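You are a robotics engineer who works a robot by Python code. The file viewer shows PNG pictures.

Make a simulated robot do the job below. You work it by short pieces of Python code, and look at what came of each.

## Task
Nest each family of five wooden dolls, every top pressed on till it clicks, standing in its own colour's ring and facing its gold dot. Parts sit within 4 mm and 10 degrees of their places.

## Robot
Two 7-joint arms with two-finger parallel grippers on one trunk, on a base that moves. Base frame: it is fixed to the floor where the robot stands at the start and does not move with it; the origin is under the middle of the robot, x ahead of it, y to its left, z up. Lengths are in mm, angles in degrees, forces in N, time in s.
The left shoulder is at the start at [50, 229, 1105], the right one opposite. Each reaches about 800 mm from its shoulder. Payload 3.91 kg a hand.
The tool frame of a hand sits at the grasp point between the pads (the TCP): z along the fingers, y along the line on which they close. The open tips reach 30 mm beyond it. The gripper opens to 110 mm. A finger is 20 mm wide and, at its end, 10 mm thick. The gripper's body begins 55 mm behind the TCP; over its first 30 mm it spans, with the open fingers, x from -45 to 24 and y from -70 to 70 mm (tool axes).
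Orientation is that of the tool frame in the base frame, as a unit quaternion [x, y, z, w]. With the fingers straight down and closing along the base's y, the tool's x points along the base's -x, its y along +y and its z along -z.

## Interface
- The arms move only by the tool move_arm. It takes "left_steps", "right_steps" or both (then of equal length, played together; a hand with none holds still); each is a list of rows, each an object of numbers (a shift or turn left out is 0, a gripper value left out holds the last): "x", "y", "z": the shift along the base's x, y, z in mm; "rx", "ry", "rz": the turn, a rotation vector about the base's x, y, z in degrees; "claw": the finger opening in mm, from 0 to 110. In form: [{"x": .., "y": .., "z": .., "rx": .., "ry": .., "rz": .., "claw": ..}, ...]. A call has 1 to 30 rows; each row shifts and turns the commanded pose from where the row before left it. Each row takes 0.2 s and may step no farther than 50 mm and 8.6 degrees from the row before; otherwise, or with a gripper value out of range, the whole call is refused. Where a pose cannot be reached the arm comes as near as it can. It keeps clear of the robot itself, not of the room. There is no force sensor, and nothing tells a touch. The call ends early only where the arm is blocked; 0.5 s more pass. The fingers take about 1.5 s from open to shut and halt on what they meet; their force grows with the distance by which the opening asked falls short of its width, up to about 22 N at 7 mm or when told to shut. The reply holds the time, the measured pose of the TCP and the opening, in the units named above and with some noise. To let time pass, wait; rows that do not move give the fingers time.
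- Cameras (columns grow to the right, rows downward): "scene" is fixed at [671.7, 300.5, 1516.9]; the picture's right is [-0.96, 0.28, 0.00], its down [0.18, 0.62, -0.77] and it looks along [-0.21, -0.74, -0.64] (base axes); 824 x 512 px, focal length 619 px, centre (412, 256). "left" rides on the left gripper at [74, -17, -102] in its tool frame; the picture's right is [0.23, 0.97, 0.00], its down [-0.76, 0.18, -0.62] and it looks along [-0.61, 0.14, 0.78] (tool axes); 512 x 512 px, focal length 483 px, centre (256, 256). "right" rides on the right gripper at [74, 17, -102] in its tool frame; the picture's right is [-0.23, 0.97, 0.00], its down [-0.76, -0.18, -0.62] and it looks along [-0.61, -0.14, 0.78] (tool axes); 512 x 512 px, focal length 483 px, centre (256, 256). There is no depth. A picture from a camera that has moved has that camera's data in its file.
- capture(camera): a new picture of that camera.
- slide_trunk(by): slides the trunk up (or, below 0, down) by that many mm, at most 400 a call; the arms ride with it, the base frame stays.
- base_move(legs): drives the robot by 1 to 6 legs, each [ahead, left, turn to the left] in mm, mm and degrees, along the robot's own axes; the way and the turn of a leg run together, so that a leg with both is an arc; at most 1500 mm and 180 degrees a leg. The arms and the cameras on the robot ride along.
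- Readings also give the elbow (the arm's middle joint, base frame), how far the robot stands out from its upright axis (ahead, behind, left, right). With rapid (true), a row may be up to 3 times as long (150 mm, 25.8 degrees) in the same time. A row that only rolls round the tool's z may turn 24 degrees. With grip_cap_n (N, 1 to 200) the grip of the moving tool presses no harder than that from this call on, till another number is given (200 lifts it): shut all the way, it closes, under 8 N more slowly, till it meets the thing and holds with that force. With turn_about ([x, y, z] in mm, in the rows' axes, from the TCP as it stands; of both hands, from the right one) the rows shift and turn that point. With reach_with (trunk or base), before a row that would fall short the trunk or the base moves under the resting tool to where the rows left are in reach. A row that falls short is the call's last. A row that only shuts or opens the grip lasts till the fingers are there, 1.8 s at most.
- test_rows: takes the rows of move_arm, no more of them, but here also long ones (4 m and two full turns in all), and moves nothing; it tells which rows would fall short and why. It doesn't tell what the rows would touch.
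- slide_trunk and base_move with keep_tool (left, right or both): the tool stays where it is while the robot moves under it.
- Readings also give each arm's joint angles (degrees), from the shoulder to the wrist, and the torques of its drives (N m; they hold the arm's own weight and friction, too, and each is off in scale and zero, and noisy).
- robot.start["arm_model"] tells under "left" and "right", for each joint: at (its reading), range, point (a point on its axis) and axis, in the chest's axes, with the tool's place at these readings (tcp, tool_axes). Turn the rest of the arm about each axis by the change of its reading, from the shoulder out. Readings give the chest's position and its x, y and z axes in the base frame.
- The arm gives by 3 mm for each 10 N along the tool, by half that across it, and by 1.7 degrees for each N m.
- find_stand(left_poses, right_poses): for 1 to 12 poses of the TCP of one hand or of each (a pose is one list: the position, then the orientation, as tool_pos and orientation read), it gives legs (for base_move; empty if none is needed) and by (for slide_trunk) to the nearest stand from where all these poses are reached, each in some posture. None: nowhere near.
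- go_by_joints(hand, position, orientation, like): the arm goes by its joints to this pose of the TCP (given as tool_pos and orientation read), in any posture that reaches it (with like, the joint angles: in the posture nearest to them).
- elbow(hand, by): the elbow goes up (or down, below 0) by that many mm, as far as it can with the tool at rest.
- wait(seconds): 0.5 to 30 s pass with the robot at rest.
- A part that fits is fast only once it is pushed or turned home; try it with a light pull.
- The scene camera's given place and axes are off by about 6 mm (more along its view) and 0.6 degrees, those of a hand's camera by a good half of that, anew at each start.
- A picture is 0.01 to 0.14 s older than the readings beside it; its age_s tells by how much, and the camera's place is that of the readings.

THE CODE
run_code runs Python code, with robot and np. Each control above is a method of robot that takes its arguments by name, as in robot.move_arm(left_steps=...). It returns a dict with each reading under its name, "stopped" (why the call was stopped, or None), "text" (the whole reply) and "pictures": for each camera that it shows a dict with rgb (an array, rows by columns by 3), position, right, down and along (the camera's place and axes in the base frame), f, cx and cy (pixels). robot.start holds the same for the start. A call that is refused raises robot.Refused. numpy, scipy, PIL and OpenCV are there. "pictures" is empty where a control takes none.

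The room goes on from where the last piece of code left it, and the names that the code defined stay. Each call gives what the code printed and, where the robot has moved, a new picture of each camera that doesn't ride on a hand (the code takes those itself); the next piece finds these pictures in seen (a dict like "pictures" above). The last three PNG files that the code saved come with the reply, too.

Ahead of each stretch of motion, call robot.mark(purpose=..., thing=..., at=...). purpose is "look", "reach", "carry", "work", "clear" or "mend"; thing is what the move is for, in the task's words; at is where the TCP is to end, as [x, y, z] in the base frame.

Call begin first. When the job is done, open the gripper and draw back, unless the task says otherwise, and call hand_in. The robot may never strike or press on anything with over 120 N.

Request:
begin()

```text
The code runs in /workdir/runs/start0.
time_s: 0.0
left_tool_pos: [449.5, -10.4, 1060.9]
left_orientation: [0.0, 1.0, 0.0, 0.0]
left_finger_gap: 109.8
left_joint angles: [105.8, 10.3, -84.3, 81.3, -75.7, 100.6, -106.9]
left_joint torques: [11.91, 1.64, 4.76, -2.09, -0.05, -0.07, 0.01]
left_elbow: [346.2, 267.8, 1192.8]
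right_tool_pos: [330.9, -347.4, 1076.0]
right_orientation: [0.001, 1.0, 0.0, -0.001]
right_finger_gap: 110.1
right_joint angles: [-4.6, 114.3, 23.8, 118.7, -59.9, 93.5, -144.2]
right_joint torques: [6.57, 8.18, 3.73, -2.9, 0.07, -0.04, 0.01]
right_elbow: [77.5, -507.8, 1239.1]
trunk travel left (down, up): [-325.0, 178.0]
robot x, y, heading: [-2.3, 0.1, 0.1]
stands out: [495.0, 295.0, 325.0, 581.0]
chest position: [-0.3, 0.4, 1105.4]
chest axes: [[1.0, 0.0, 0.0], [0.0, 1.0, 0.0], [0.0, 0.0, 1.0]]
at 0 s; pictures: scene
```

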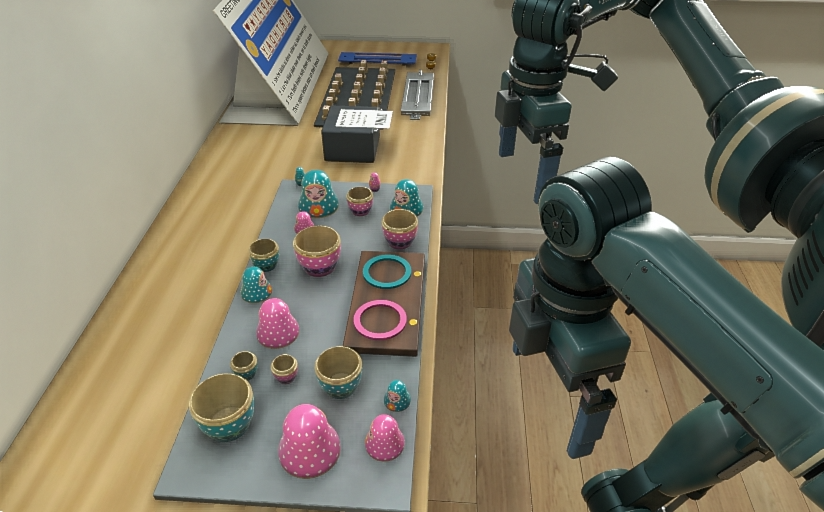

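```python
from PIL import Image
import cv2, json
print(robot.start.keys())
print(robot.start['text'] if 'text' in robot.start else '')
print(json.dumps(robot.start['arm_model'], default=lambda o: o.tolist() if hasattr(o,'tolist') else str(o)))
sc=robot.capture(camera='scene')
print(sc.keys())
p=sc['pictures']['scene']
print({k:v for k,v in p.items() if k!='rgb'})
im=Image.fromarray(p['rgb']).crop((140,150,460,512)).resize((1280,1448),Image.LANCZOS); im.save('s.png')
L=robot.capture(camera='left')['pictures']['left']
R=robot.capture(camera='right')['pictures']['right']
Image.fromarray(L['rgb']).resize((1024,1024),Image.LANCZOS).save('l.png')
Image.fromarray(R['rgb']).resize((1024,1024),Image.LANCZOS).save('r.png')
for q in (L,R): print({k:v for k,v in q.items() if k!='rgb'})
```

```text
dict_keys(['stopped', 'text', 'time_s', 'left_tool_pos', 'left_orientation', 'left_finger_gap', 'left_joint angles', 'left_joint torques', 'left_elbow', 'right_tool_pos', 'right_orientation', 'right_finger_gap', 'right_joint angles', 'right_joint torques', 'right_elbow', 'trunk travel left (down, up)', 'robot x, y, heading', 'stands out', 'chest position', 'chest axes', 'pictures', 'arm_model'])
time_s: 0.0
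left_tool_pos: [449.5, -10.4, 1060.9]
left_orientation: [0.0, 1.0, 0.0, 0.0]
left_finger_gap: 109.8
left_joint angles: [105.8, 10.3, -84.3, 81.3, -75.7, 100.6, -106.9]
left_joint torques: [11.91, 1.64, 4.76, -2.09, -0.05, -0.07, 0.01]
left_elbow: [346.2, 267.8, 1192.8]
right_tool_pos: [330.9, -347.4, 1076.0]
right_orientation: [0.001, 1.0, 0.0, -0.001]
right_finger_gap: 110.1
right_joint angles: [-4.6, 114.3, 23.8, 118.7, -59.9, 93.5, -144.2]
right_joint torques: [6.57, 8.18, 3.73, -2.9, 0.07, -0.04, 0.01]
right_elbow: [77.5, -507.8, 1239.1]
trunk travel left (down, up): [-325.0, 178.0]
robot x, y, heading: [-2.3, 0.1, 0.1]
stands out: [495.0, 295.0, 325.0, 581.0]
chest position: [-0.3, 0.4, 1105.4]
chest axes: [[1.0, 0.0, 0.0], [0.0, 1.0, 0.0], [0.0, 0.0, 1.0]]
{"left": {"at": [105.84, 10.32, -84.3, 81.3, -75.65, 100.55, -106.9], "range": [[-66.0, 170.0], [-23.0, 147.0], [-147.0, 147.0], [2.0, 144.0], [-164.0, 164.0], [-115.0, 115.0], [-172.0, 172.0]], "point": [[50.0, 164.6, 0.0], [50.0, 229.0, 0.0], [138.0, 245.7, 25.0], [346.3, 264.9, 86.1], [392.0, 181.2, 108.6], [450.3, -10.7, 146.0], [450.3, -10.7, 91.0]], "axis": [[0.0, -1.0, 0.0], [-0.2729, 0.0, 0.962], [-0.9465, -0.1791, -0.2685], [0.2887, -0.0978, -0.9524], [-0.2859, 0.9406, -0.1832], [0.9568, 0.2908, 0.0], [0.0, 0.0001, 1.0]], "slides": [false, false, false, false, false, false, false], "tcp": [450.3, -10.7, -44.0], "tool_axes": [[-1.0, -0.0001, 0.0], [-0.0001, 1.0, -0.0001], [0.0, -0.0001, -1.0]]}, "right": {"at": [-4.6, 114.25, 23.83, 118.7, -59.93, 93.49, -144.17], "range": [[-66.0, 170.0], [-23.0, 147.0], [-147.0, 147.0], [2.0, 144.0], [-164.0, 164.0], [-115.0, 115.0], [-172.0, 172.0]], "point": [[50.0, -164.6, 0.0], [50.0, -229.0, 0.0], [53.1, -313.8, 38.1], [79.0, -508.3, 132.8], [166.4, -466.7, 148.7],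 [331.6, -347.7, 161.1], [331.6, -347.7, 106.1]], "axis": [[0.0, -1.0, 0.0], [-0.9968, 0.0, 0.0802], [0.0329, -0.9117, 0.4094], [-0.3358, 0.3757, 0.8638], [0.8099, 0.5834, 0.061], [-0.5845, 0.8114, -0.0001], [0.0002, 0.0001, -1.0]], "slides": [false, false, false, false, false, false, false], "tcp": [331.7, -347.7, -28.9], "tool_axes": [[-1.0, 0.0011, -0.0002], [0.0011, 1.0, 0.0001], [0.0002, 0.0001, -1.0]]}}
dict_keys(['stopped', 'text', 'taken', 'pictures'])
{'position': array([ 671.7,  300.5, 1516.9]), 'right': array([-0.9614,  0.275 ,  0.    ]), 'down': array([ 0.1766,  0.6175, -0.7665]), 'along': array([-0.2108, -0.7369, -0.6422]), 'f': 618.7, 'cx': 412.0, 'cy': 256.0, 'age_s': 0.1}
{'position': array([ 375.6,  -29.7, 1162.2]), 'right': array([-2.281e-01,  9.736e-01, -9.000e-04]), 'down': array([0.7612, 0.1789, 0.6234]), 'along': array([ 0.6071,  0.1415, -0.7819]), 'f': 483.2, 'cx': 256.0, 'cy': 256.0, 'age_s': 0.024}
{'position': array([ 258. , -331.1, 1178.2]), 'right': array([ 2.287e-01,  9.735e-01, -1.000e-04]), 'down': array([ 0.7612, -0.1788,  0.6235]), 'along': array([ 0.6069, -0.1426, -0.7818]), 'f': 483.2, 'cx': 256.0, 'cy': 256.0, 'age_s': 0.035}
at 0 s; pictures: s.png, l.png, r.png
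```

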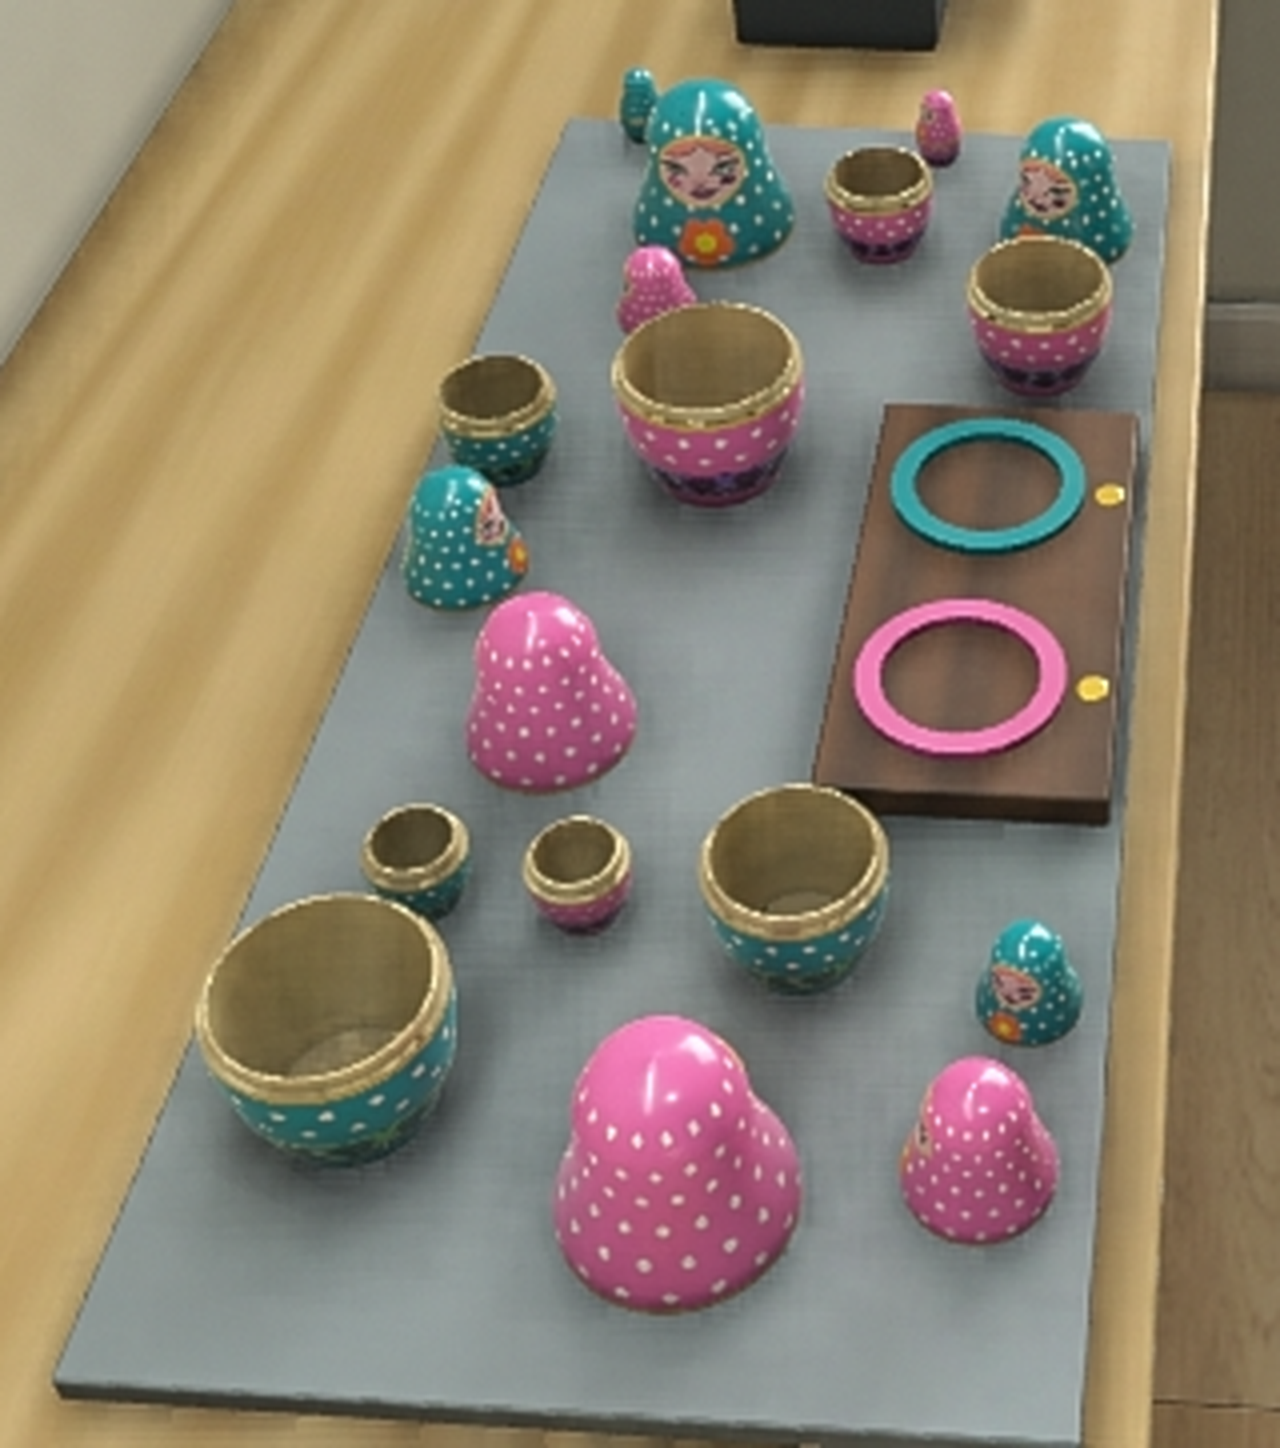

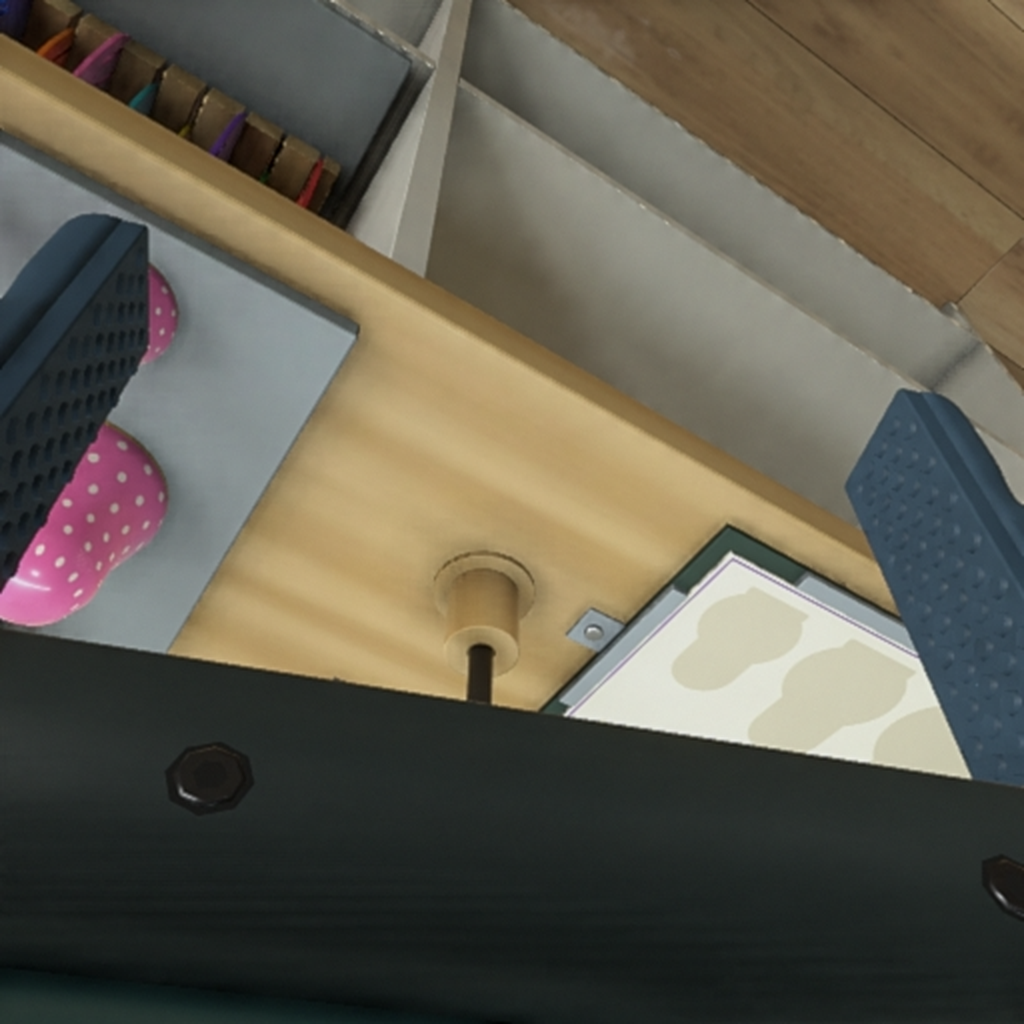

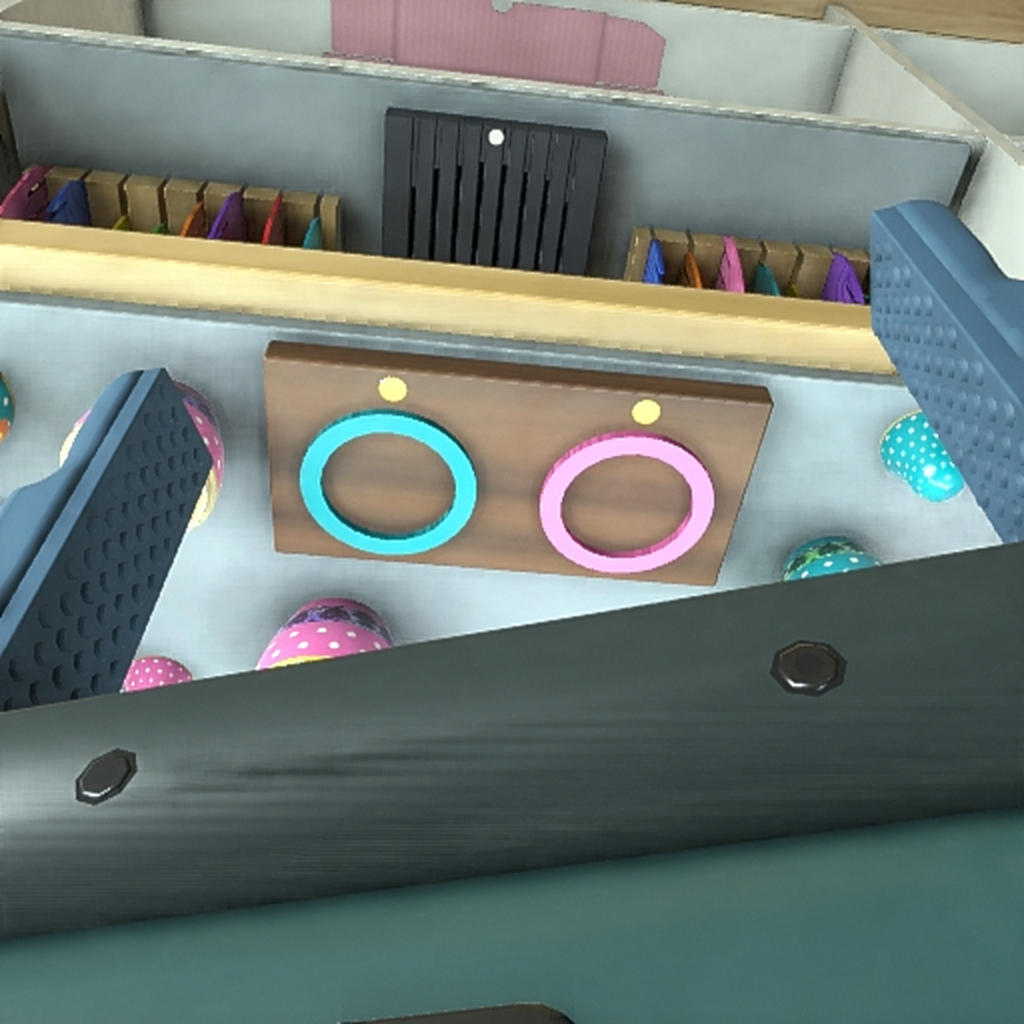

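```python
def cap(cam,n=1):
    ps=[robot.capture(camera=cam)['pictures'][cam] for _ in range(n)]
    p=dict(ps[0])
    p['rgb']=np.mean([q['rgb'].astype(float) for q in ps],0).round().astype(np.uint8)
    for k in ('position','right','down','along'):
        p[k]=np.mean([np.array(q[k],float) for q in ps],0)
    return p
def ray(p,u,v):
    d=p['along']+p['right']*(u-p['cx'])/p['f']+p['down']*(v-p['cy'])/p['f']
    return d/np.linalg.norm(d)
def onz(p,u,v,z):
    d=ray(p,u,v); return p['position']+d*(z-p['position'][2])/d[2]
def proj(p,X):
    X=np.asarray(X,float)-p['position']
    w=X@p['along']
    return np.stack([p['cx']+p['f']*(X@p['right'])/w,p['cy']+p['f']*(X@p['down'])/w],-1)
def tri(obs):
    A=np.zeros((3,3));b=np.zeros(3)
    for p,u,v in obs:
        d=ray(p,u,v);M=np.eye(3)-np.outer(d,d);A+=M;b+=M@p['position']
    X=np.linalg.solve(A,b)
    return X,[np.round(proj(p,X)-[u,v],1) for p,u,v in obs]
def crop(p,box,s,name=None,grid=0):
    im=Image.fromarray(p['rgb'] if isinstance(p,dict) else p).crop(box)
    im=im.resize((im.width*s,im.height*s),Image.BICUBIC)
    if name: im.save(name)
    return im
np.set_printoptions(precision=2,suppress=True)
S0=cap('scene',8);L0=cap('left',6);R0=cap('right',6)
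def blob(p,u,v,r,fn):
    a=p['rgb'][v-r:v+r+1,u-r:u+r+1].astype(float)
    m=fn(a).astype(float)
    yy,xx=np.mgrid[v-r:v+r+1,u-r:u+r+1]
    return (xx*m).sum()/m.sum()+.5,(yy*m).sum()/m.sum()+.5
gold=lambda a:(a[...,0]>200)&(a[...,1]>170)&(a[...,2]<a[...,0]-50)
a1=blob(S0,417,273,5,gold);a2=blob(S0,413,322,5,gold)
b1=blob(R0,196,194,10,gold);b2=blob(R0,323,206,10,gold)
print(a1,a2,b1,b2)
print(tri([(S0,*a1),(R0,*b1)]));print(tri([(S0,*a2),(R0,*b2)]))
print('mat corner',tri([(S0,410,510),(L0,179,166)]))
crop(S0,(280,155,440,290),8,'a.png');crop(S0,(230,225,390,360),8,'b.png');crop(S0,(180,335,420,490),6,'c.png')
```

```text
(np.float64(417.5416666666667), np.float64(273.875)) (np.float64(413.3529411764706), np.float64(322.02941176470586)) (np.float64(196.58130081300814), np.float64(194.6382113821138)) (np.float64(323.11417322834643), np.float64(206.03543307086613))
(array([ 451.32, -428.28,  837.81]), [array([1.4, 1.3]), array([-1.8,  3.3])])
(array([ 487.52, -328.26,  834.96]), [array([1.4, 1. ]), array([-1.5,  2.7])])
mat corner (array([571.13, -50.6 , 816.59]), [array([2.1, 2.3]), array([-3.9,  1.9])])
at 0 s; pictures: a.png, b.png, c.png
```

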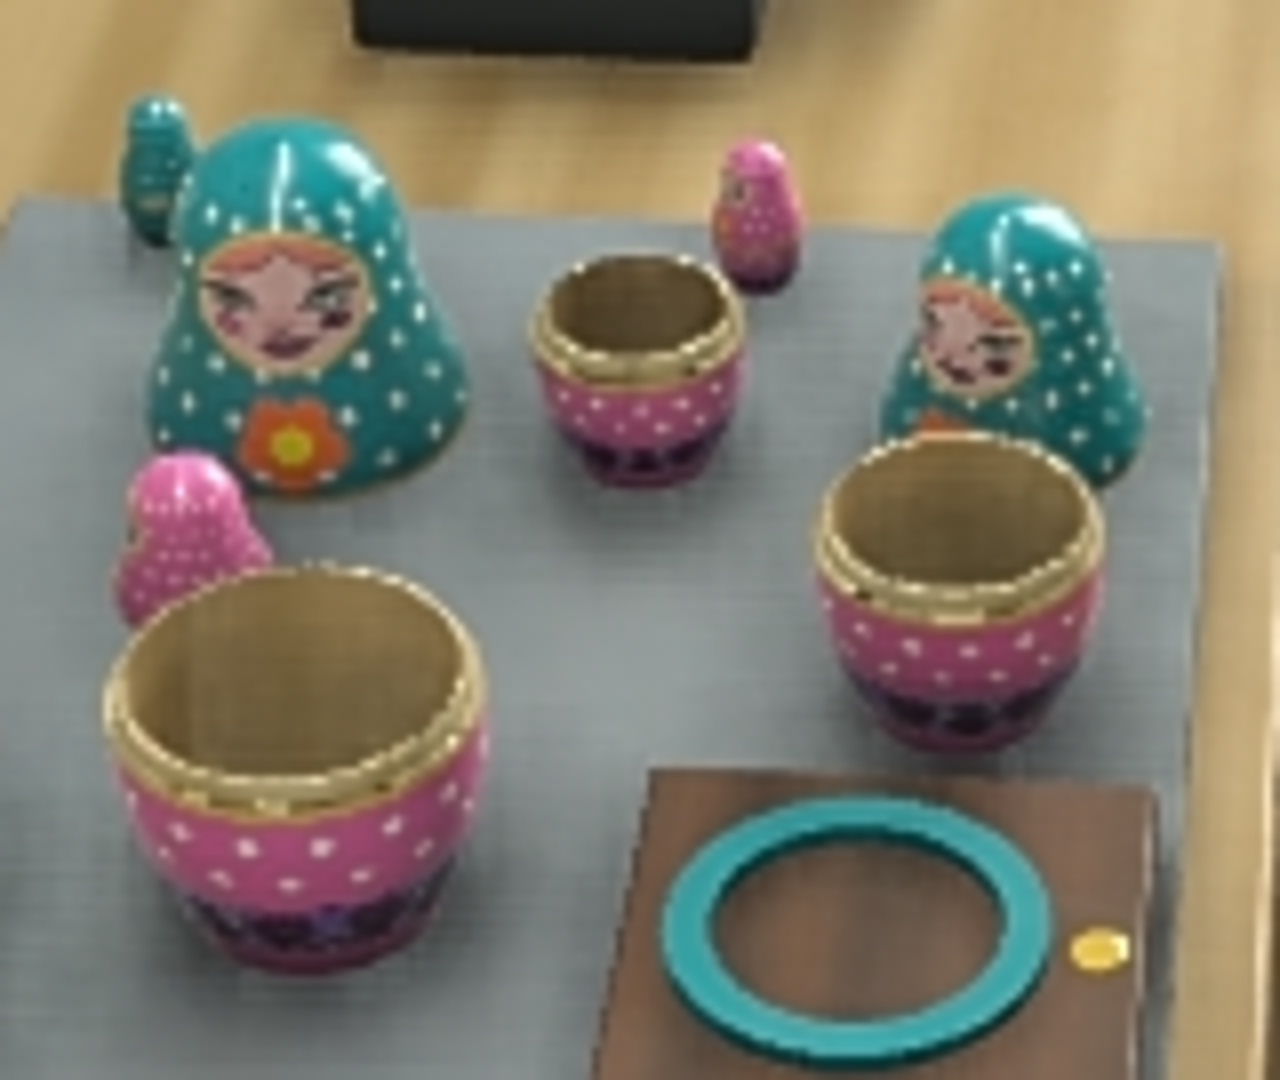

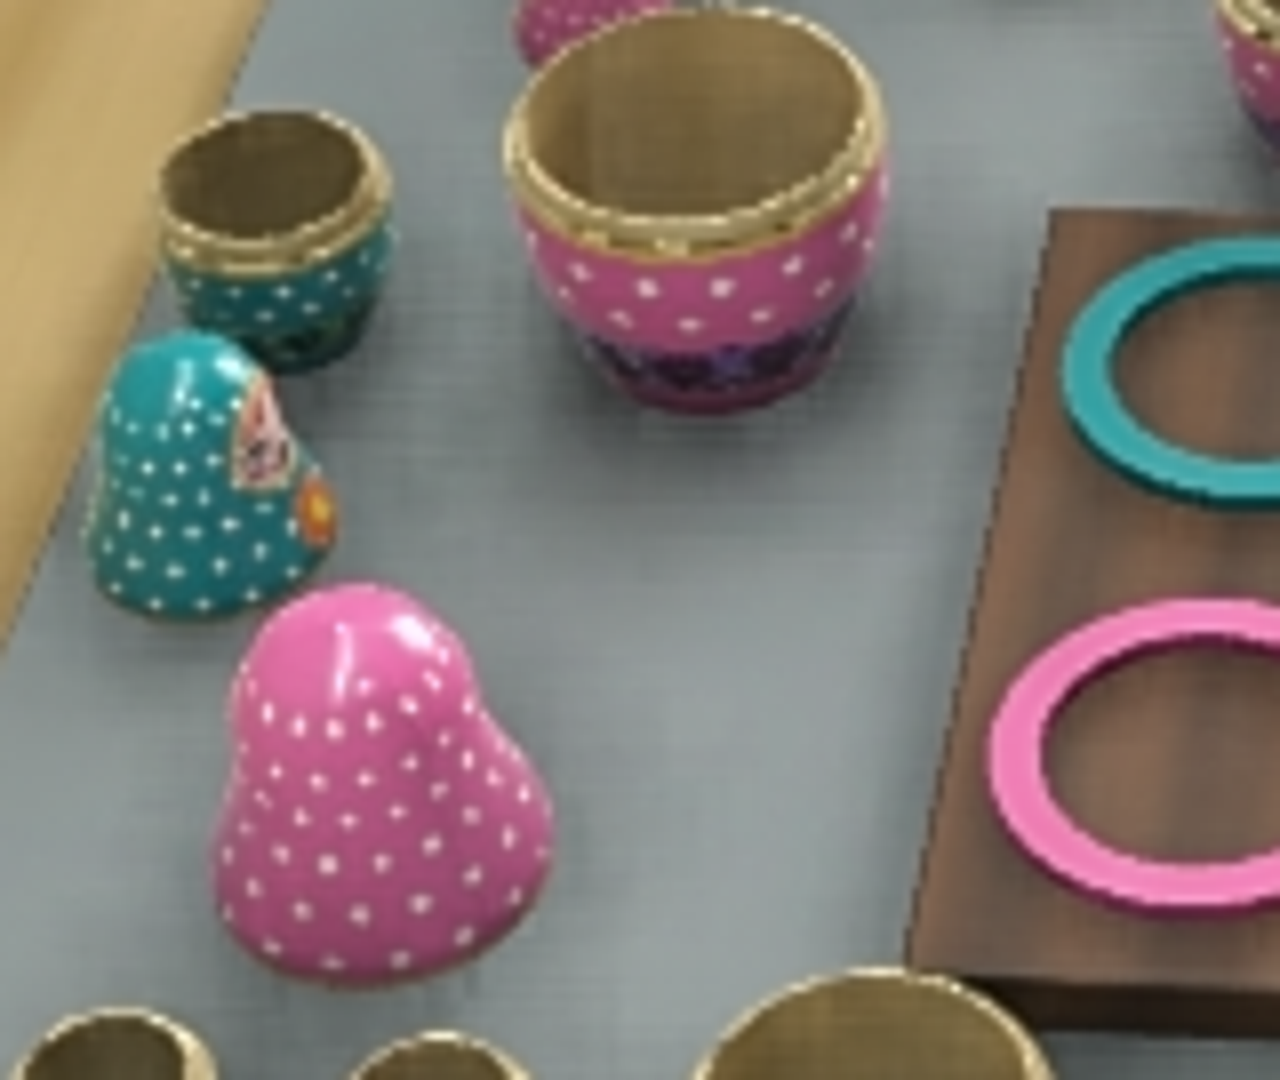

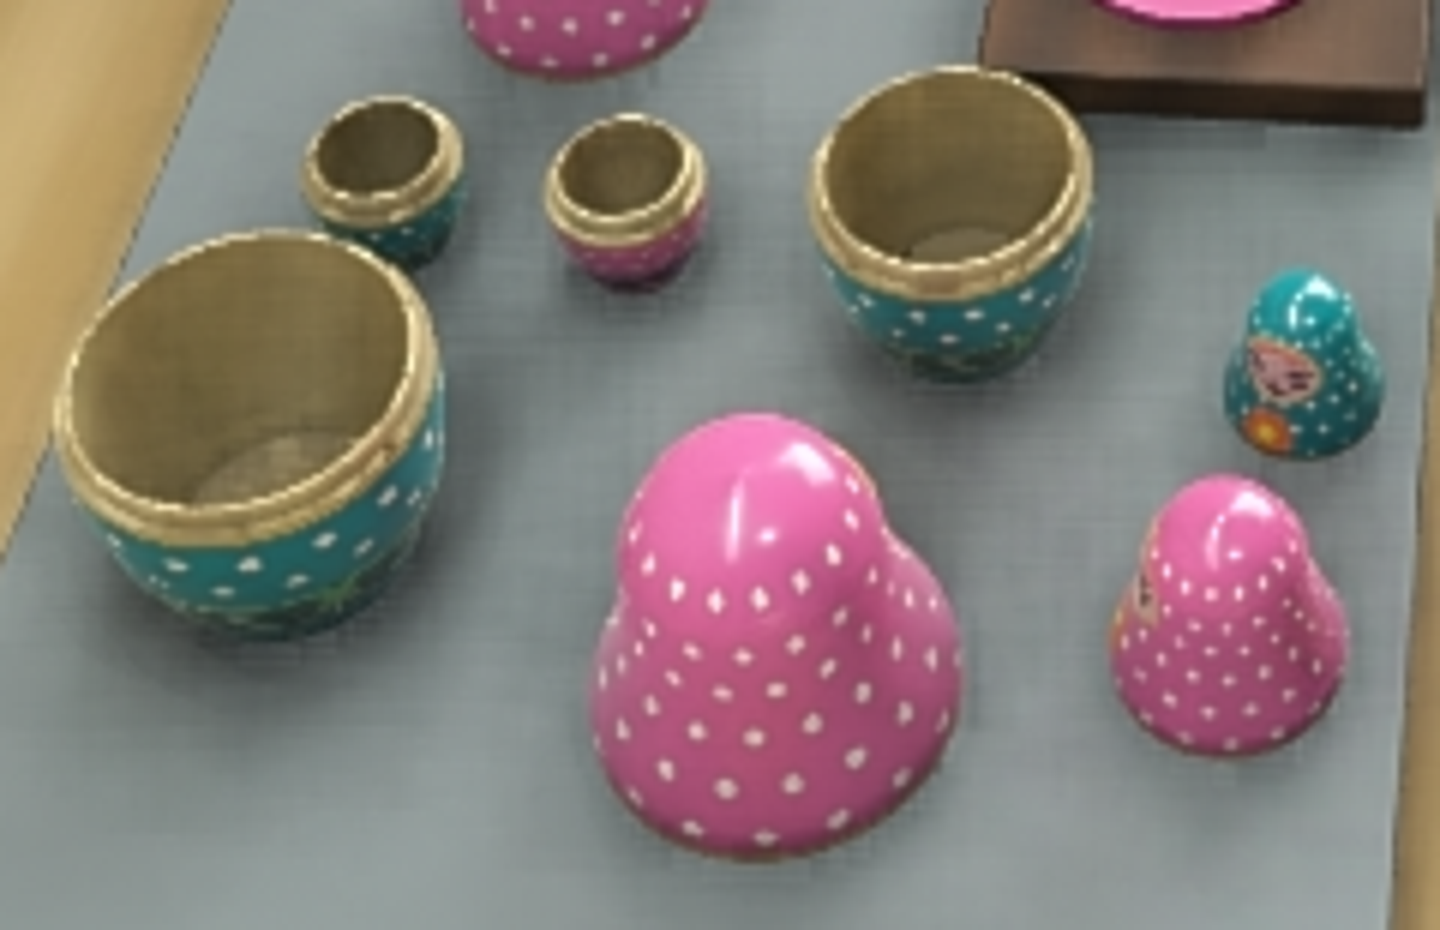

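```python
crop(S0,(540,330,824,512),4,'a.png')
crop(S0,(200,0,470,180),5,'b.png')
for nm,(u,v) in dict(mat_nl=(410,510),mat_fl=(154,495),mat_fr=(282,180),mat_nr=(432,185)).items(): print(nm,onz(S0,u,v,820))
for uv in [(429,505),(440,260),(450,42),(218,122),(5,450)]: print('table',onz(S0,*uv,814))
for uv in [(361,251),(424.5,253),(417.5,349),(344,346)]: print('board',onz(S0,*uv,836))
feet=dict(t5=(299.5,183),p5=(375,189),tT1=(318,205),tT2=(406.5,208),pT4=(304,228),pB3=(360,210),pB2=(400,241),pB1=(318.5,266),tB3=(266,264),tT3=(256,291),pT2=(278,331),tB4=(246,372),pB4=(286,376),tB2=(340,385),tB1=(229,421),pT1=(309,452),pT3=(385,444),tT4=(397,401))
n=np.array([np.cos(np.radians(-20)),np.sin(np.radians(-20))]);t=np.array([-n[1],n[0]])
for k,uv in feet.items():
    X=onz(S0,*uv,820);print(k,X,'n,t',round(X[:2]@n),round(X[:2]@t))
```

```text
mat_nl [573.24 -52.21 820.  ]
mat_fl [ 863.57 -154.82  820.  ]
mat_fr [ 632.93 -806.48  820.  ]
mat_nr [ 342.08 -704.    820.  ]
table [548.86 -55.01 814.  ]
table [ 396.73 -482.02  814.  ]
table [   54.82 -1439.79   814.  ]
table [  749.06 -1111.93   814.  ]
table [1051.62 -276.27  814.  ]
board [ 529.34 -518.03  836.  ]
board [ 425.27 -482.62  836.  ]
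board [ 498.38 -276.32  836.  ]
board [ 599.93 -311.38  836.  ]
t5 [ 599.93 -785.42  820.  ] n,t 832 -533
p5 [ 456.81 -721.7   820.  ] n,t 676 -522
tT1 [ 576.27 -697.98  820.  ] n,t 780 -459
tT2 [ 413.44 -640.99  820.  ] n,t 608 -461
pT4 [ 613.23 -631.95  820.  ] n,t 792 -384
pB3 [ 501.26 -659.24  820.  ] n,t 696 -448
pB2 [ 452.18 -545.69  820.  ] n,t 612 -358
pB1 [ 604.99 -517.65  820.  ] n,t 746 -280
tB3 [ 691.31 -547.83  820.  ] n,t 837 -278
tT3 [ 713.99 -483.56  820.  ] n,t 836 -210
pT2 [ 689.55 -383.59  820.  ] n,t 779 -125
tB4 [ 742.87 -315.7   820.  ] n,t 806 -43
pB4 [ 688.66 -292.66  820.  ] n,t 747 -39
tB2 [ 617.74 -255.75  820.  ] n,t 668 -29
tB1 [ 771.02 -237.48  820.  ] n,t 806 41
pT1 [ 675.79 -161.77  820.  ] n,t 690 79
pT3 [ 579.97 -146.47  820.  ] n,t 595 61
tT4 [ 547.81 -207.31  820.  ] n,t 586 -7
at 0 s; pictures: a.png, b.png
```

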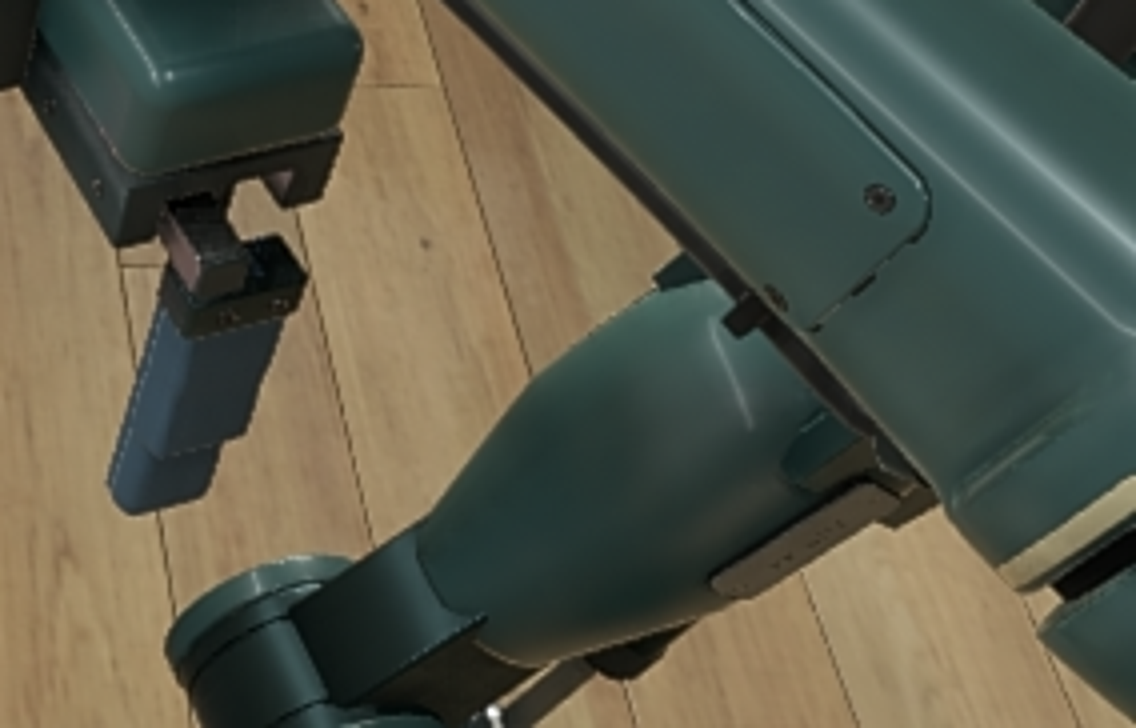

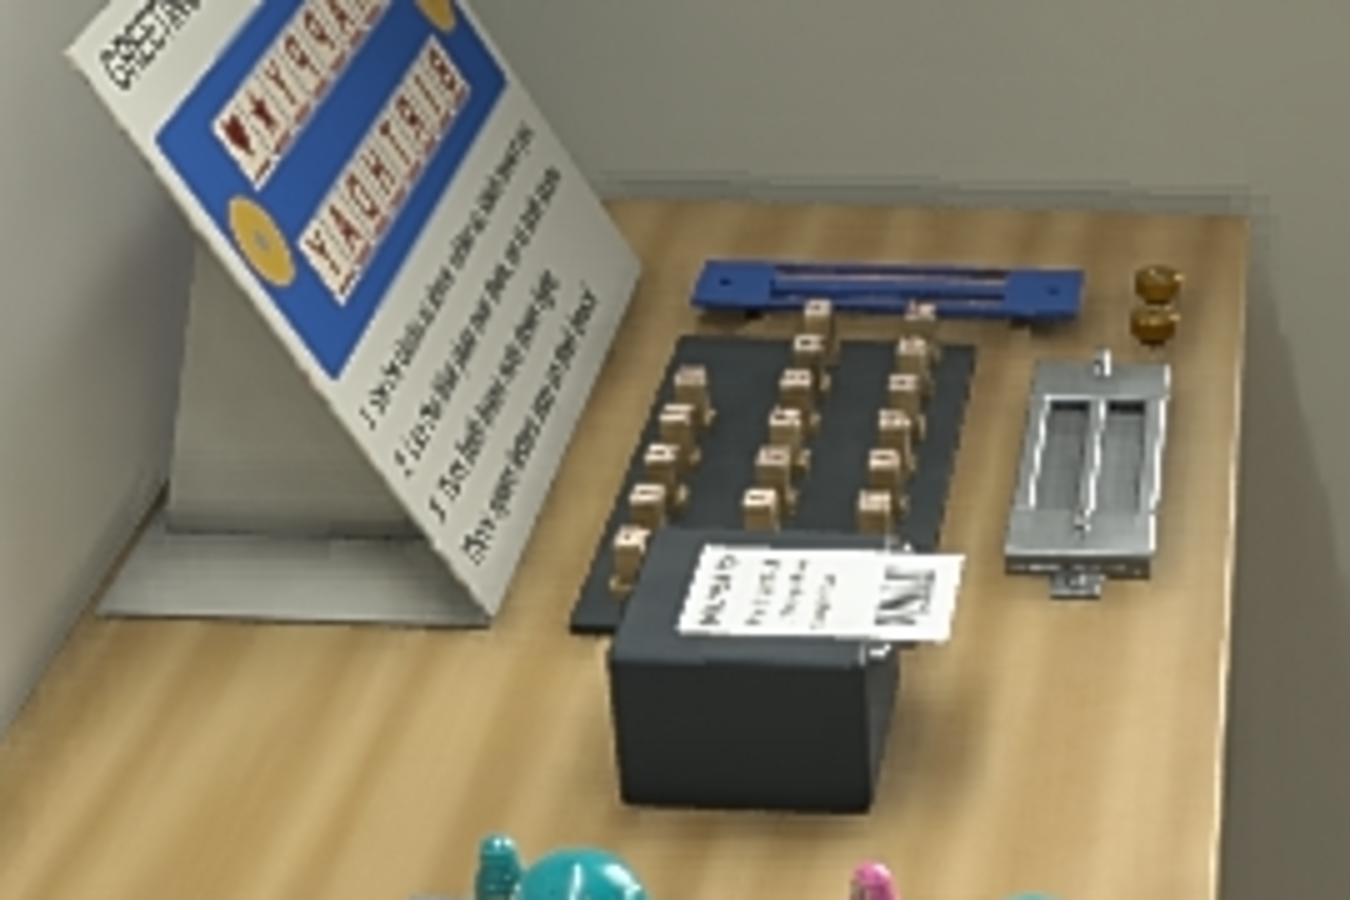

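```python
def topview(p,z,c,half,s,ang=-20):
    a=np.radians(ang);nn=np.array([np.cos(a),np.sin(a)]);tt=np.array([-nn[1],nn[0]])
    g=(np.arange(2*half*s)-half*s+.5)/s
    U,V=np.meshgrid(g,g)
    XY=np.array(c)[None,None]-U[...,None]*tt-V[...,None]*nn
    P=np.concatenate([XY,np.full(U.shape+(1,),z)],-1)
    uv=proj(p,P).astype(np.float32)-.5
    return cv2.remap(p['rgb'],uv[...,0],uv[...,1],cv2.INTER_CUBIC)
c=onz(L0,400,340,830);print(c)
Image.fromarray(topview(L0,830,c[:2],130,4)).save('a.png')
Image.fromarray(topview(R0,838,(510,-395),130,4)).save('b.png')
Image.fromarray(topview(S0,838,(510,-395),130,4)).save('c.png')
```

```text
[706.64 198.45 830.  ]
at 0 s; pictures: a.png, b.png, c.png
```

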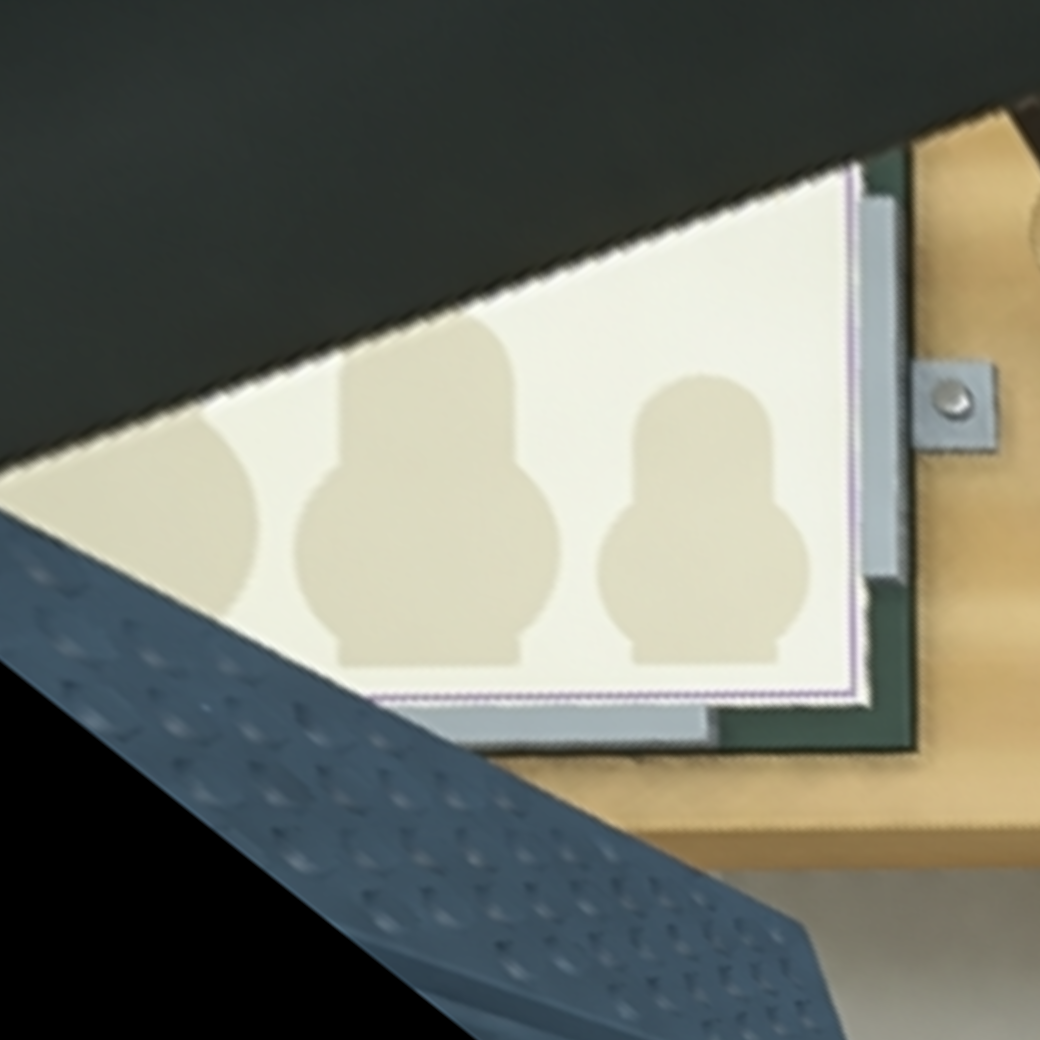

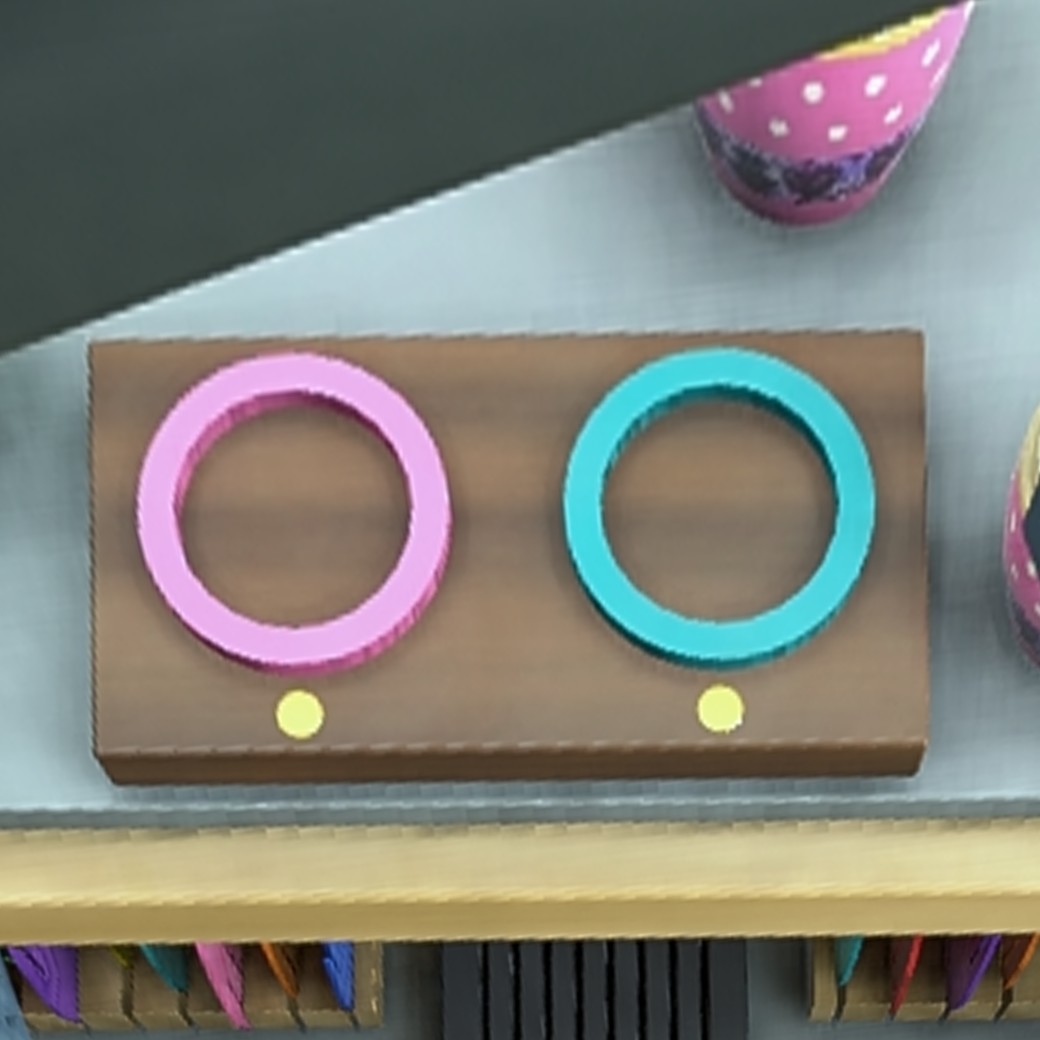

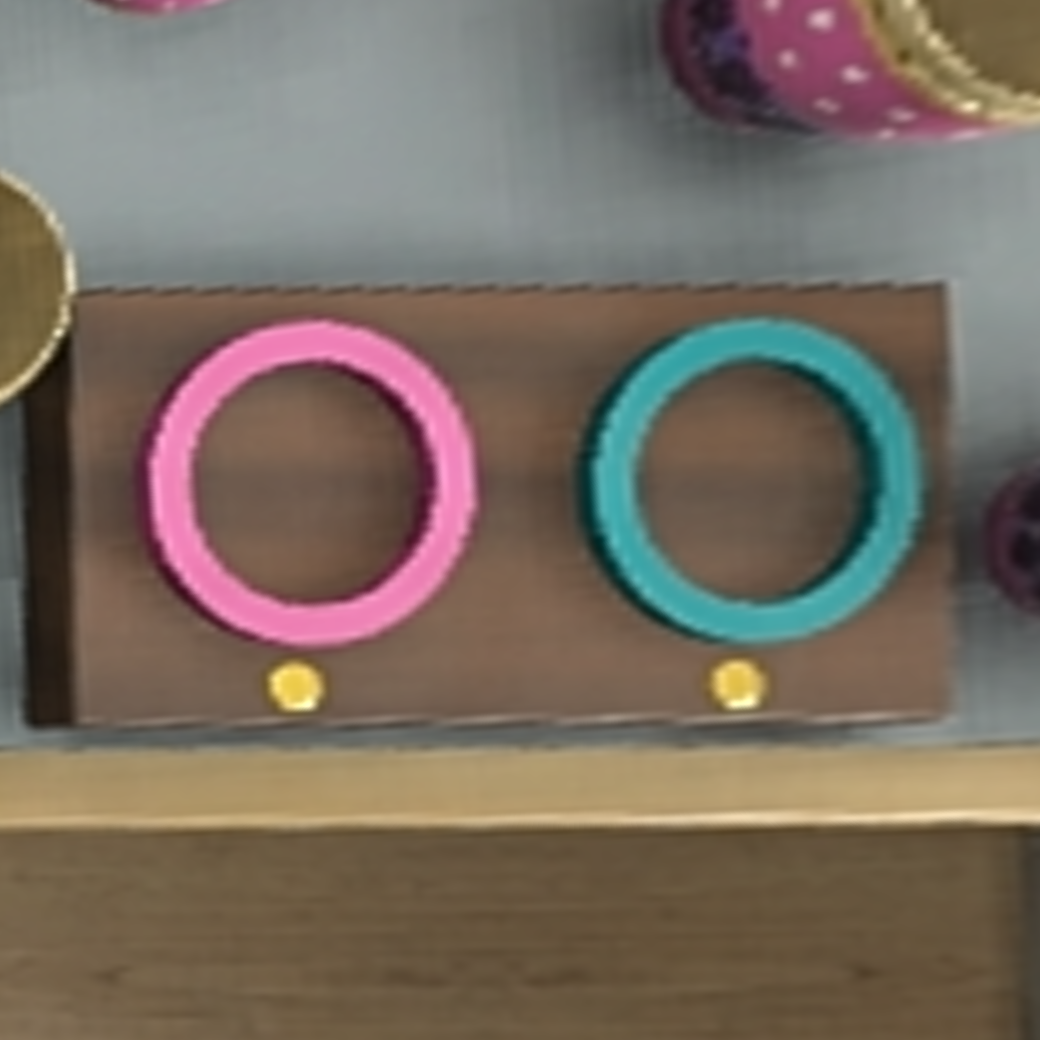

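```python
from scipy.spatial.transform import Rotation as Rot
from scipy.optimize import least_squares
AM=robot.start['arm_model']['right']
A_at=np.array(AM['at']);A_pt=np.array(AM['point']);A_ax=np.array(AM['axis']);A_rng=np.array(AM['range'])
A_ax=A_ax/np.linalg.norm(A_ax,axis=1)[:,None]
A_tcp=np.array(AM['tcp']);A_R=np.array(AM['tool_axes']).T
def fk(q,full=False):
    Rm=np.eye(3);T=np.zeros(3);pts=[];axs=[]
    for i in range(7):
        pts.append(Rm@A_pt[i]+T);axs.append(Rm@A_ax[i])
        r=Rot.from_rotvec(A_ax[i]*np.radians(q[i]-A_at[i])).as_matrix()
        T=Rm@(A_pt[i]-r@A_pt[i])+T;Rm=Rm@r
    if full: return Rm@A_tcp+T,Rm@A_R,np.array(pts),np.array(axs)
    return Rm@A_tcp+T,Rm@A_R
def Rdown(az):   # fingers down, tool x (camera side) toward azimuth az
    a=np.radians(az);x=np.array([np.cos(a),np.sin(a),0]);z=np.array([0,0,-1.]);return np.stack([x,np.cross(z,x),z],1)
def ik(P,Rt,base,q0,elz=90):
    Rb=Rot.from_euler('z',base[2],degrees=True).as_matrix()
    Pl=Rb.T@(np.array(P)-[base[0],base[1],1105]);Rl=Rb.T@Rt
    def f(q):
        p,r,pts,_=fk(q,True)
        return np.r_[p-Pl,200*Rot.from_matrix(r@Rl.T).as_rotvec(),0.02*(pts[3][2]-elz)]
    s=least_squares(f,np.clip(q0,A_rng[:,0]+1,A_rng[:,1]-1),bounds=(A_rng[:,0],A_rng[:,1]))
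    return s.x,np.abs(s.fun[:6]).max()
print('post',onz(L0,242,292,812))
pos={k:onz(S0,*uv,820) for k,uv in feet.items()}
pos['ringT']=np.array([500,-447,836.]);pos['ringP']=np.array([536,-347,836.])
for hd,bn in ((25,160),(15,175)):
    a=np.radians(hd+20);st=50*np.sin(a)-229*np.cos(a);bt=-235-st
    b=bn*n+bt*t;base=(b[0],b[1],hd);print('base',np.round(base),'shoulder n',bn+50*np.cos(a)+229*np.sin(a))
    for k in ('t5','p5','tT2','pB2','tB3','tB1','pT3','ringP'):
        q,e=ik([pos[k][0],pos[k][1],875],Rdown(20),base,np.r_[A_at[:6],0])
        print(k,np.round(q),round(e,1))
poses=[[pos[k][0],pos[k][1],875,*Rot.from_matrix(Rdown(20)).as_quat()] for k in ('t5','tT2','tB3','tB1','pT3','ringP')]
print(robot.find_stand(right_poses=[[float(v) for v in p] for p in poses])['text'])
```

```text
post [694.84  30.59 812.  ]
base [ 113. -157.   25.] shoulder n 357.28279195104676
t5 [ -6. 110. -59.  54. -26.  61. -60.] 0.0
p5 [ 62. 133. -94.  98. -73.  63. -35.] 0.0
tT2 [ 67. 143. -96. 120. -83.  64. -21.] 0.0
pB2 [ 63. 133. -89. 132. -88.  64.   3.] 0.0
tB3 [-17. 110. -14.  83. -65.  63.  -8.] 0.0
tB1 [-66. 145.  33.  68. -51.  62.  18.] 0.0
pT3 [-66. 140.  52. 110. -79.  64.  66.] 0.0
ringP [-14. 109.  -4. 132. -88.  64.  49.] 0.0
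base [ 138. -131.   15.] shoulder n 347.30660613883913
t5 [-47. 121. -39.  50.  -0.  61. -72.] 0.0
p5 [ -66.   55.   76.   96. -103.   97.  -34.] 0.0
tT2 [ 62. 132. -89. 118. -83.  64. -21.] 0.0
pB2 [ 56. 123. -79. 130. -88.  64.   3.] 0.0
tB3 [-42. 116.  12.  80. -62.  63. -10.] 0.0
tB1 [-66. 147.  41.  76. -59.  58.  22.] 17.5
pT3 [-66. 147.  54. 111. -78.  60.  64.] 6.9
ringP [-38. 113.  22. 130. -88.  64.  47.] 0.0
legs: [[150.0, -225.0, 0.0], [0.0, 0.0, 30.0]]
by: 0.0
at 0 s; pictures: scene
```

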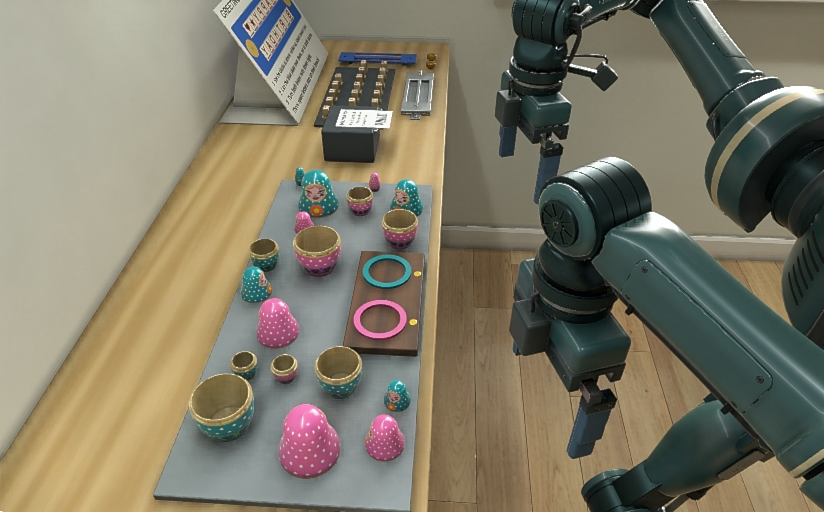

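```python
import itertools
def ik2(P,az,base,tz,elz,q0):
    Rb=Rot.from_euler('z',base[2],degrees=True).as_matrix()
    Pl=Rb.T@(np.array(P)-[base[0],base[1],1105+tz]);Rl=Rb.T@Rdown(az)
    def f(q):
        p,r,pts,_=fk(q,True)
        return np.r_[p-Pl,200*Rot.from_matrix(r@Rl.T).as_rotvec(),0.05*(pts[3][2]+1105+tz-elz)]
    lo=A_rng[:,0].copy();hi=A_rng[:,1].copy();hi[1]=88
    s=least_squares(f,np.clip(q0,lo+1,hi-1),bounds=(lo,hi),max_nfev=60)
    pts=fk(s.x,True)[2]
    return s.x,np.abs(s.fun[:6]).max(),Rb@pts[3]+[base[0],base[1],1105+tz]
qB=np.array([20,65,-10,100,-90,95,0.])
for hd,bn,tz in ((15,180,120),(20,175,100)):
    a=np.radians(hd+20);st=50*np.sin(a)-229*np.cos(a);bt=-240-st
    b=bn*n+bt*t;base=(b[0],b[1],hd);print('base',np.round(base),tz,'shoulder n',bn+50*np.cos(a)+229*np.sin(a))
    for k in ('t5','p5','tT2','pB2','tB3','tB1','pT3','ringT'):
        s=k
        for z in (875,990):
            q,e,el=ik2([pos[k][0],pos[k][1],z],20,base,tz,1100,qB)
            s+=f'  {np.round(q)} {e:.1f} el {el[:2]@n:.0f},{el[:2]@t:.0f},{el[2]:.0f}'
        print(s)
```

```text
base [ 141. -138.   15.] 120 shoulder n 352.30660613883913
t5  [   9.   64.   14.   41. -124.   85.  -53.] 0.0 el 546,-448,1100  [  18.   62.   36.   53. -149.  109.  -58.] 0.0 el 560,-434,1100
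p5  [ -52.   50.   54.   90. -114.   85.  -36.] 0.0 el 378,-523,1100  [ -49.   50.   71.   98. -114.  107.  -36.] 0.0 el 386,-522,1100
tT2  [ -60.   40.   54.  112. -117.   85.  -25.] 0.0 el 315,-522,1100  [ -57.   41.   74.  120. -109.  107.  -24.] 0.0 el 325,-523,1100
pB2  [ -55.   48.   41.  123. -121.   85.   -3.] 0.0 el 363,-524,1100  [ -52.   49.   61.  131. -107.  107.   -1.] 0.0 el 374,-524,1100
tB3  [  25.   63.  -26.   74. -113.   85.   -8.] 0.0 el 574,-419,1100  [  28.   61.   -7.   81. -120.  107.   -9.] 0.0 el 579,-411,1100
tB1  [  62.   29.  -65.   56. -116.   85.   18.] 0.0 el 634,-204,1100  [  61.   25.  -40.   65. -131.  108.   16.] 0.0 el 633,-192,1100
pT3  [  62.   34.  -83.  101. -115.   85.   61.] 0.0 el 637,-235,1100  [  61.   32.  -63.  108. -111.  107.   62.] 0.0 el 636,-226,1100
ringT  [ -33.   63.   13.  126. -122.   85.   21.] 0.0 el 464,-502,1100  [ -28.   63.   32.  134. -107.  107.   23.] 0.0 el 473,-497,1100
base [ 131. -151.   20.] 100 shoulder n 360.5005847741664
t5  [ -15.   69.   28.   48. -113.   85.  -49.] 0.0 el 540,-470,1100  [  -5.   68.   48.   57. -134.  108.  -51.] 0.0 el 552,-461,1100
p5  [ -62.   46.   62.   94. -110.   85.  -34.] 0.0 el 378,-532,1100  [ -59.   47.   80.  100. -109.  107.  -34.] 0.0 el 386,-531,1100
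tT2  [ -66.   35.   61.  115. -114.   85.  -24.] 0.0 el 316,-528,1097  [ -64.   37.   81.  122. -104.  106.  -22.] 0.0 el 326,-530,1100
pB2  [ -63.   45.   50.  126. -117.   85.   -1.] 0.0 el 369,-532,1100  [ -61.   46.   72.  133. -102.  106.    1.] 0.0 el 380,-532,1100
tB3  [  14.   70.  -16.   78. -109.   85.   -5.] 0.0 el 581,-432,1100  [  18.   68.    2.   84. -114.  107.   -6.] 0.0 el 587,-425,1100
tB1  [  65.   36.  -70.   62. -110.   85.   23.] 0.0 el 652,-215,1100  [  64.   33.  -44.   68. -123.  108.   21.] 0.0 el 651,-204,1100
pT3  [  65.   40.  -84.  104. -111.   85.   65.] 0.0 el 653,-232,1100  [  64.   38.  -63.  110. -106.  107.   65.] 0.0 el 652,-223,1100
ringT  [ -46.   63.   27.  129. -119.   85.   24.] 0.0 el 476,-509,1100  [ -41.   63.   47.  136. -102.  106.   26.] 0.0 el 486,-504,1100
at 0 s; pictures: none, as the robot has not moved
```

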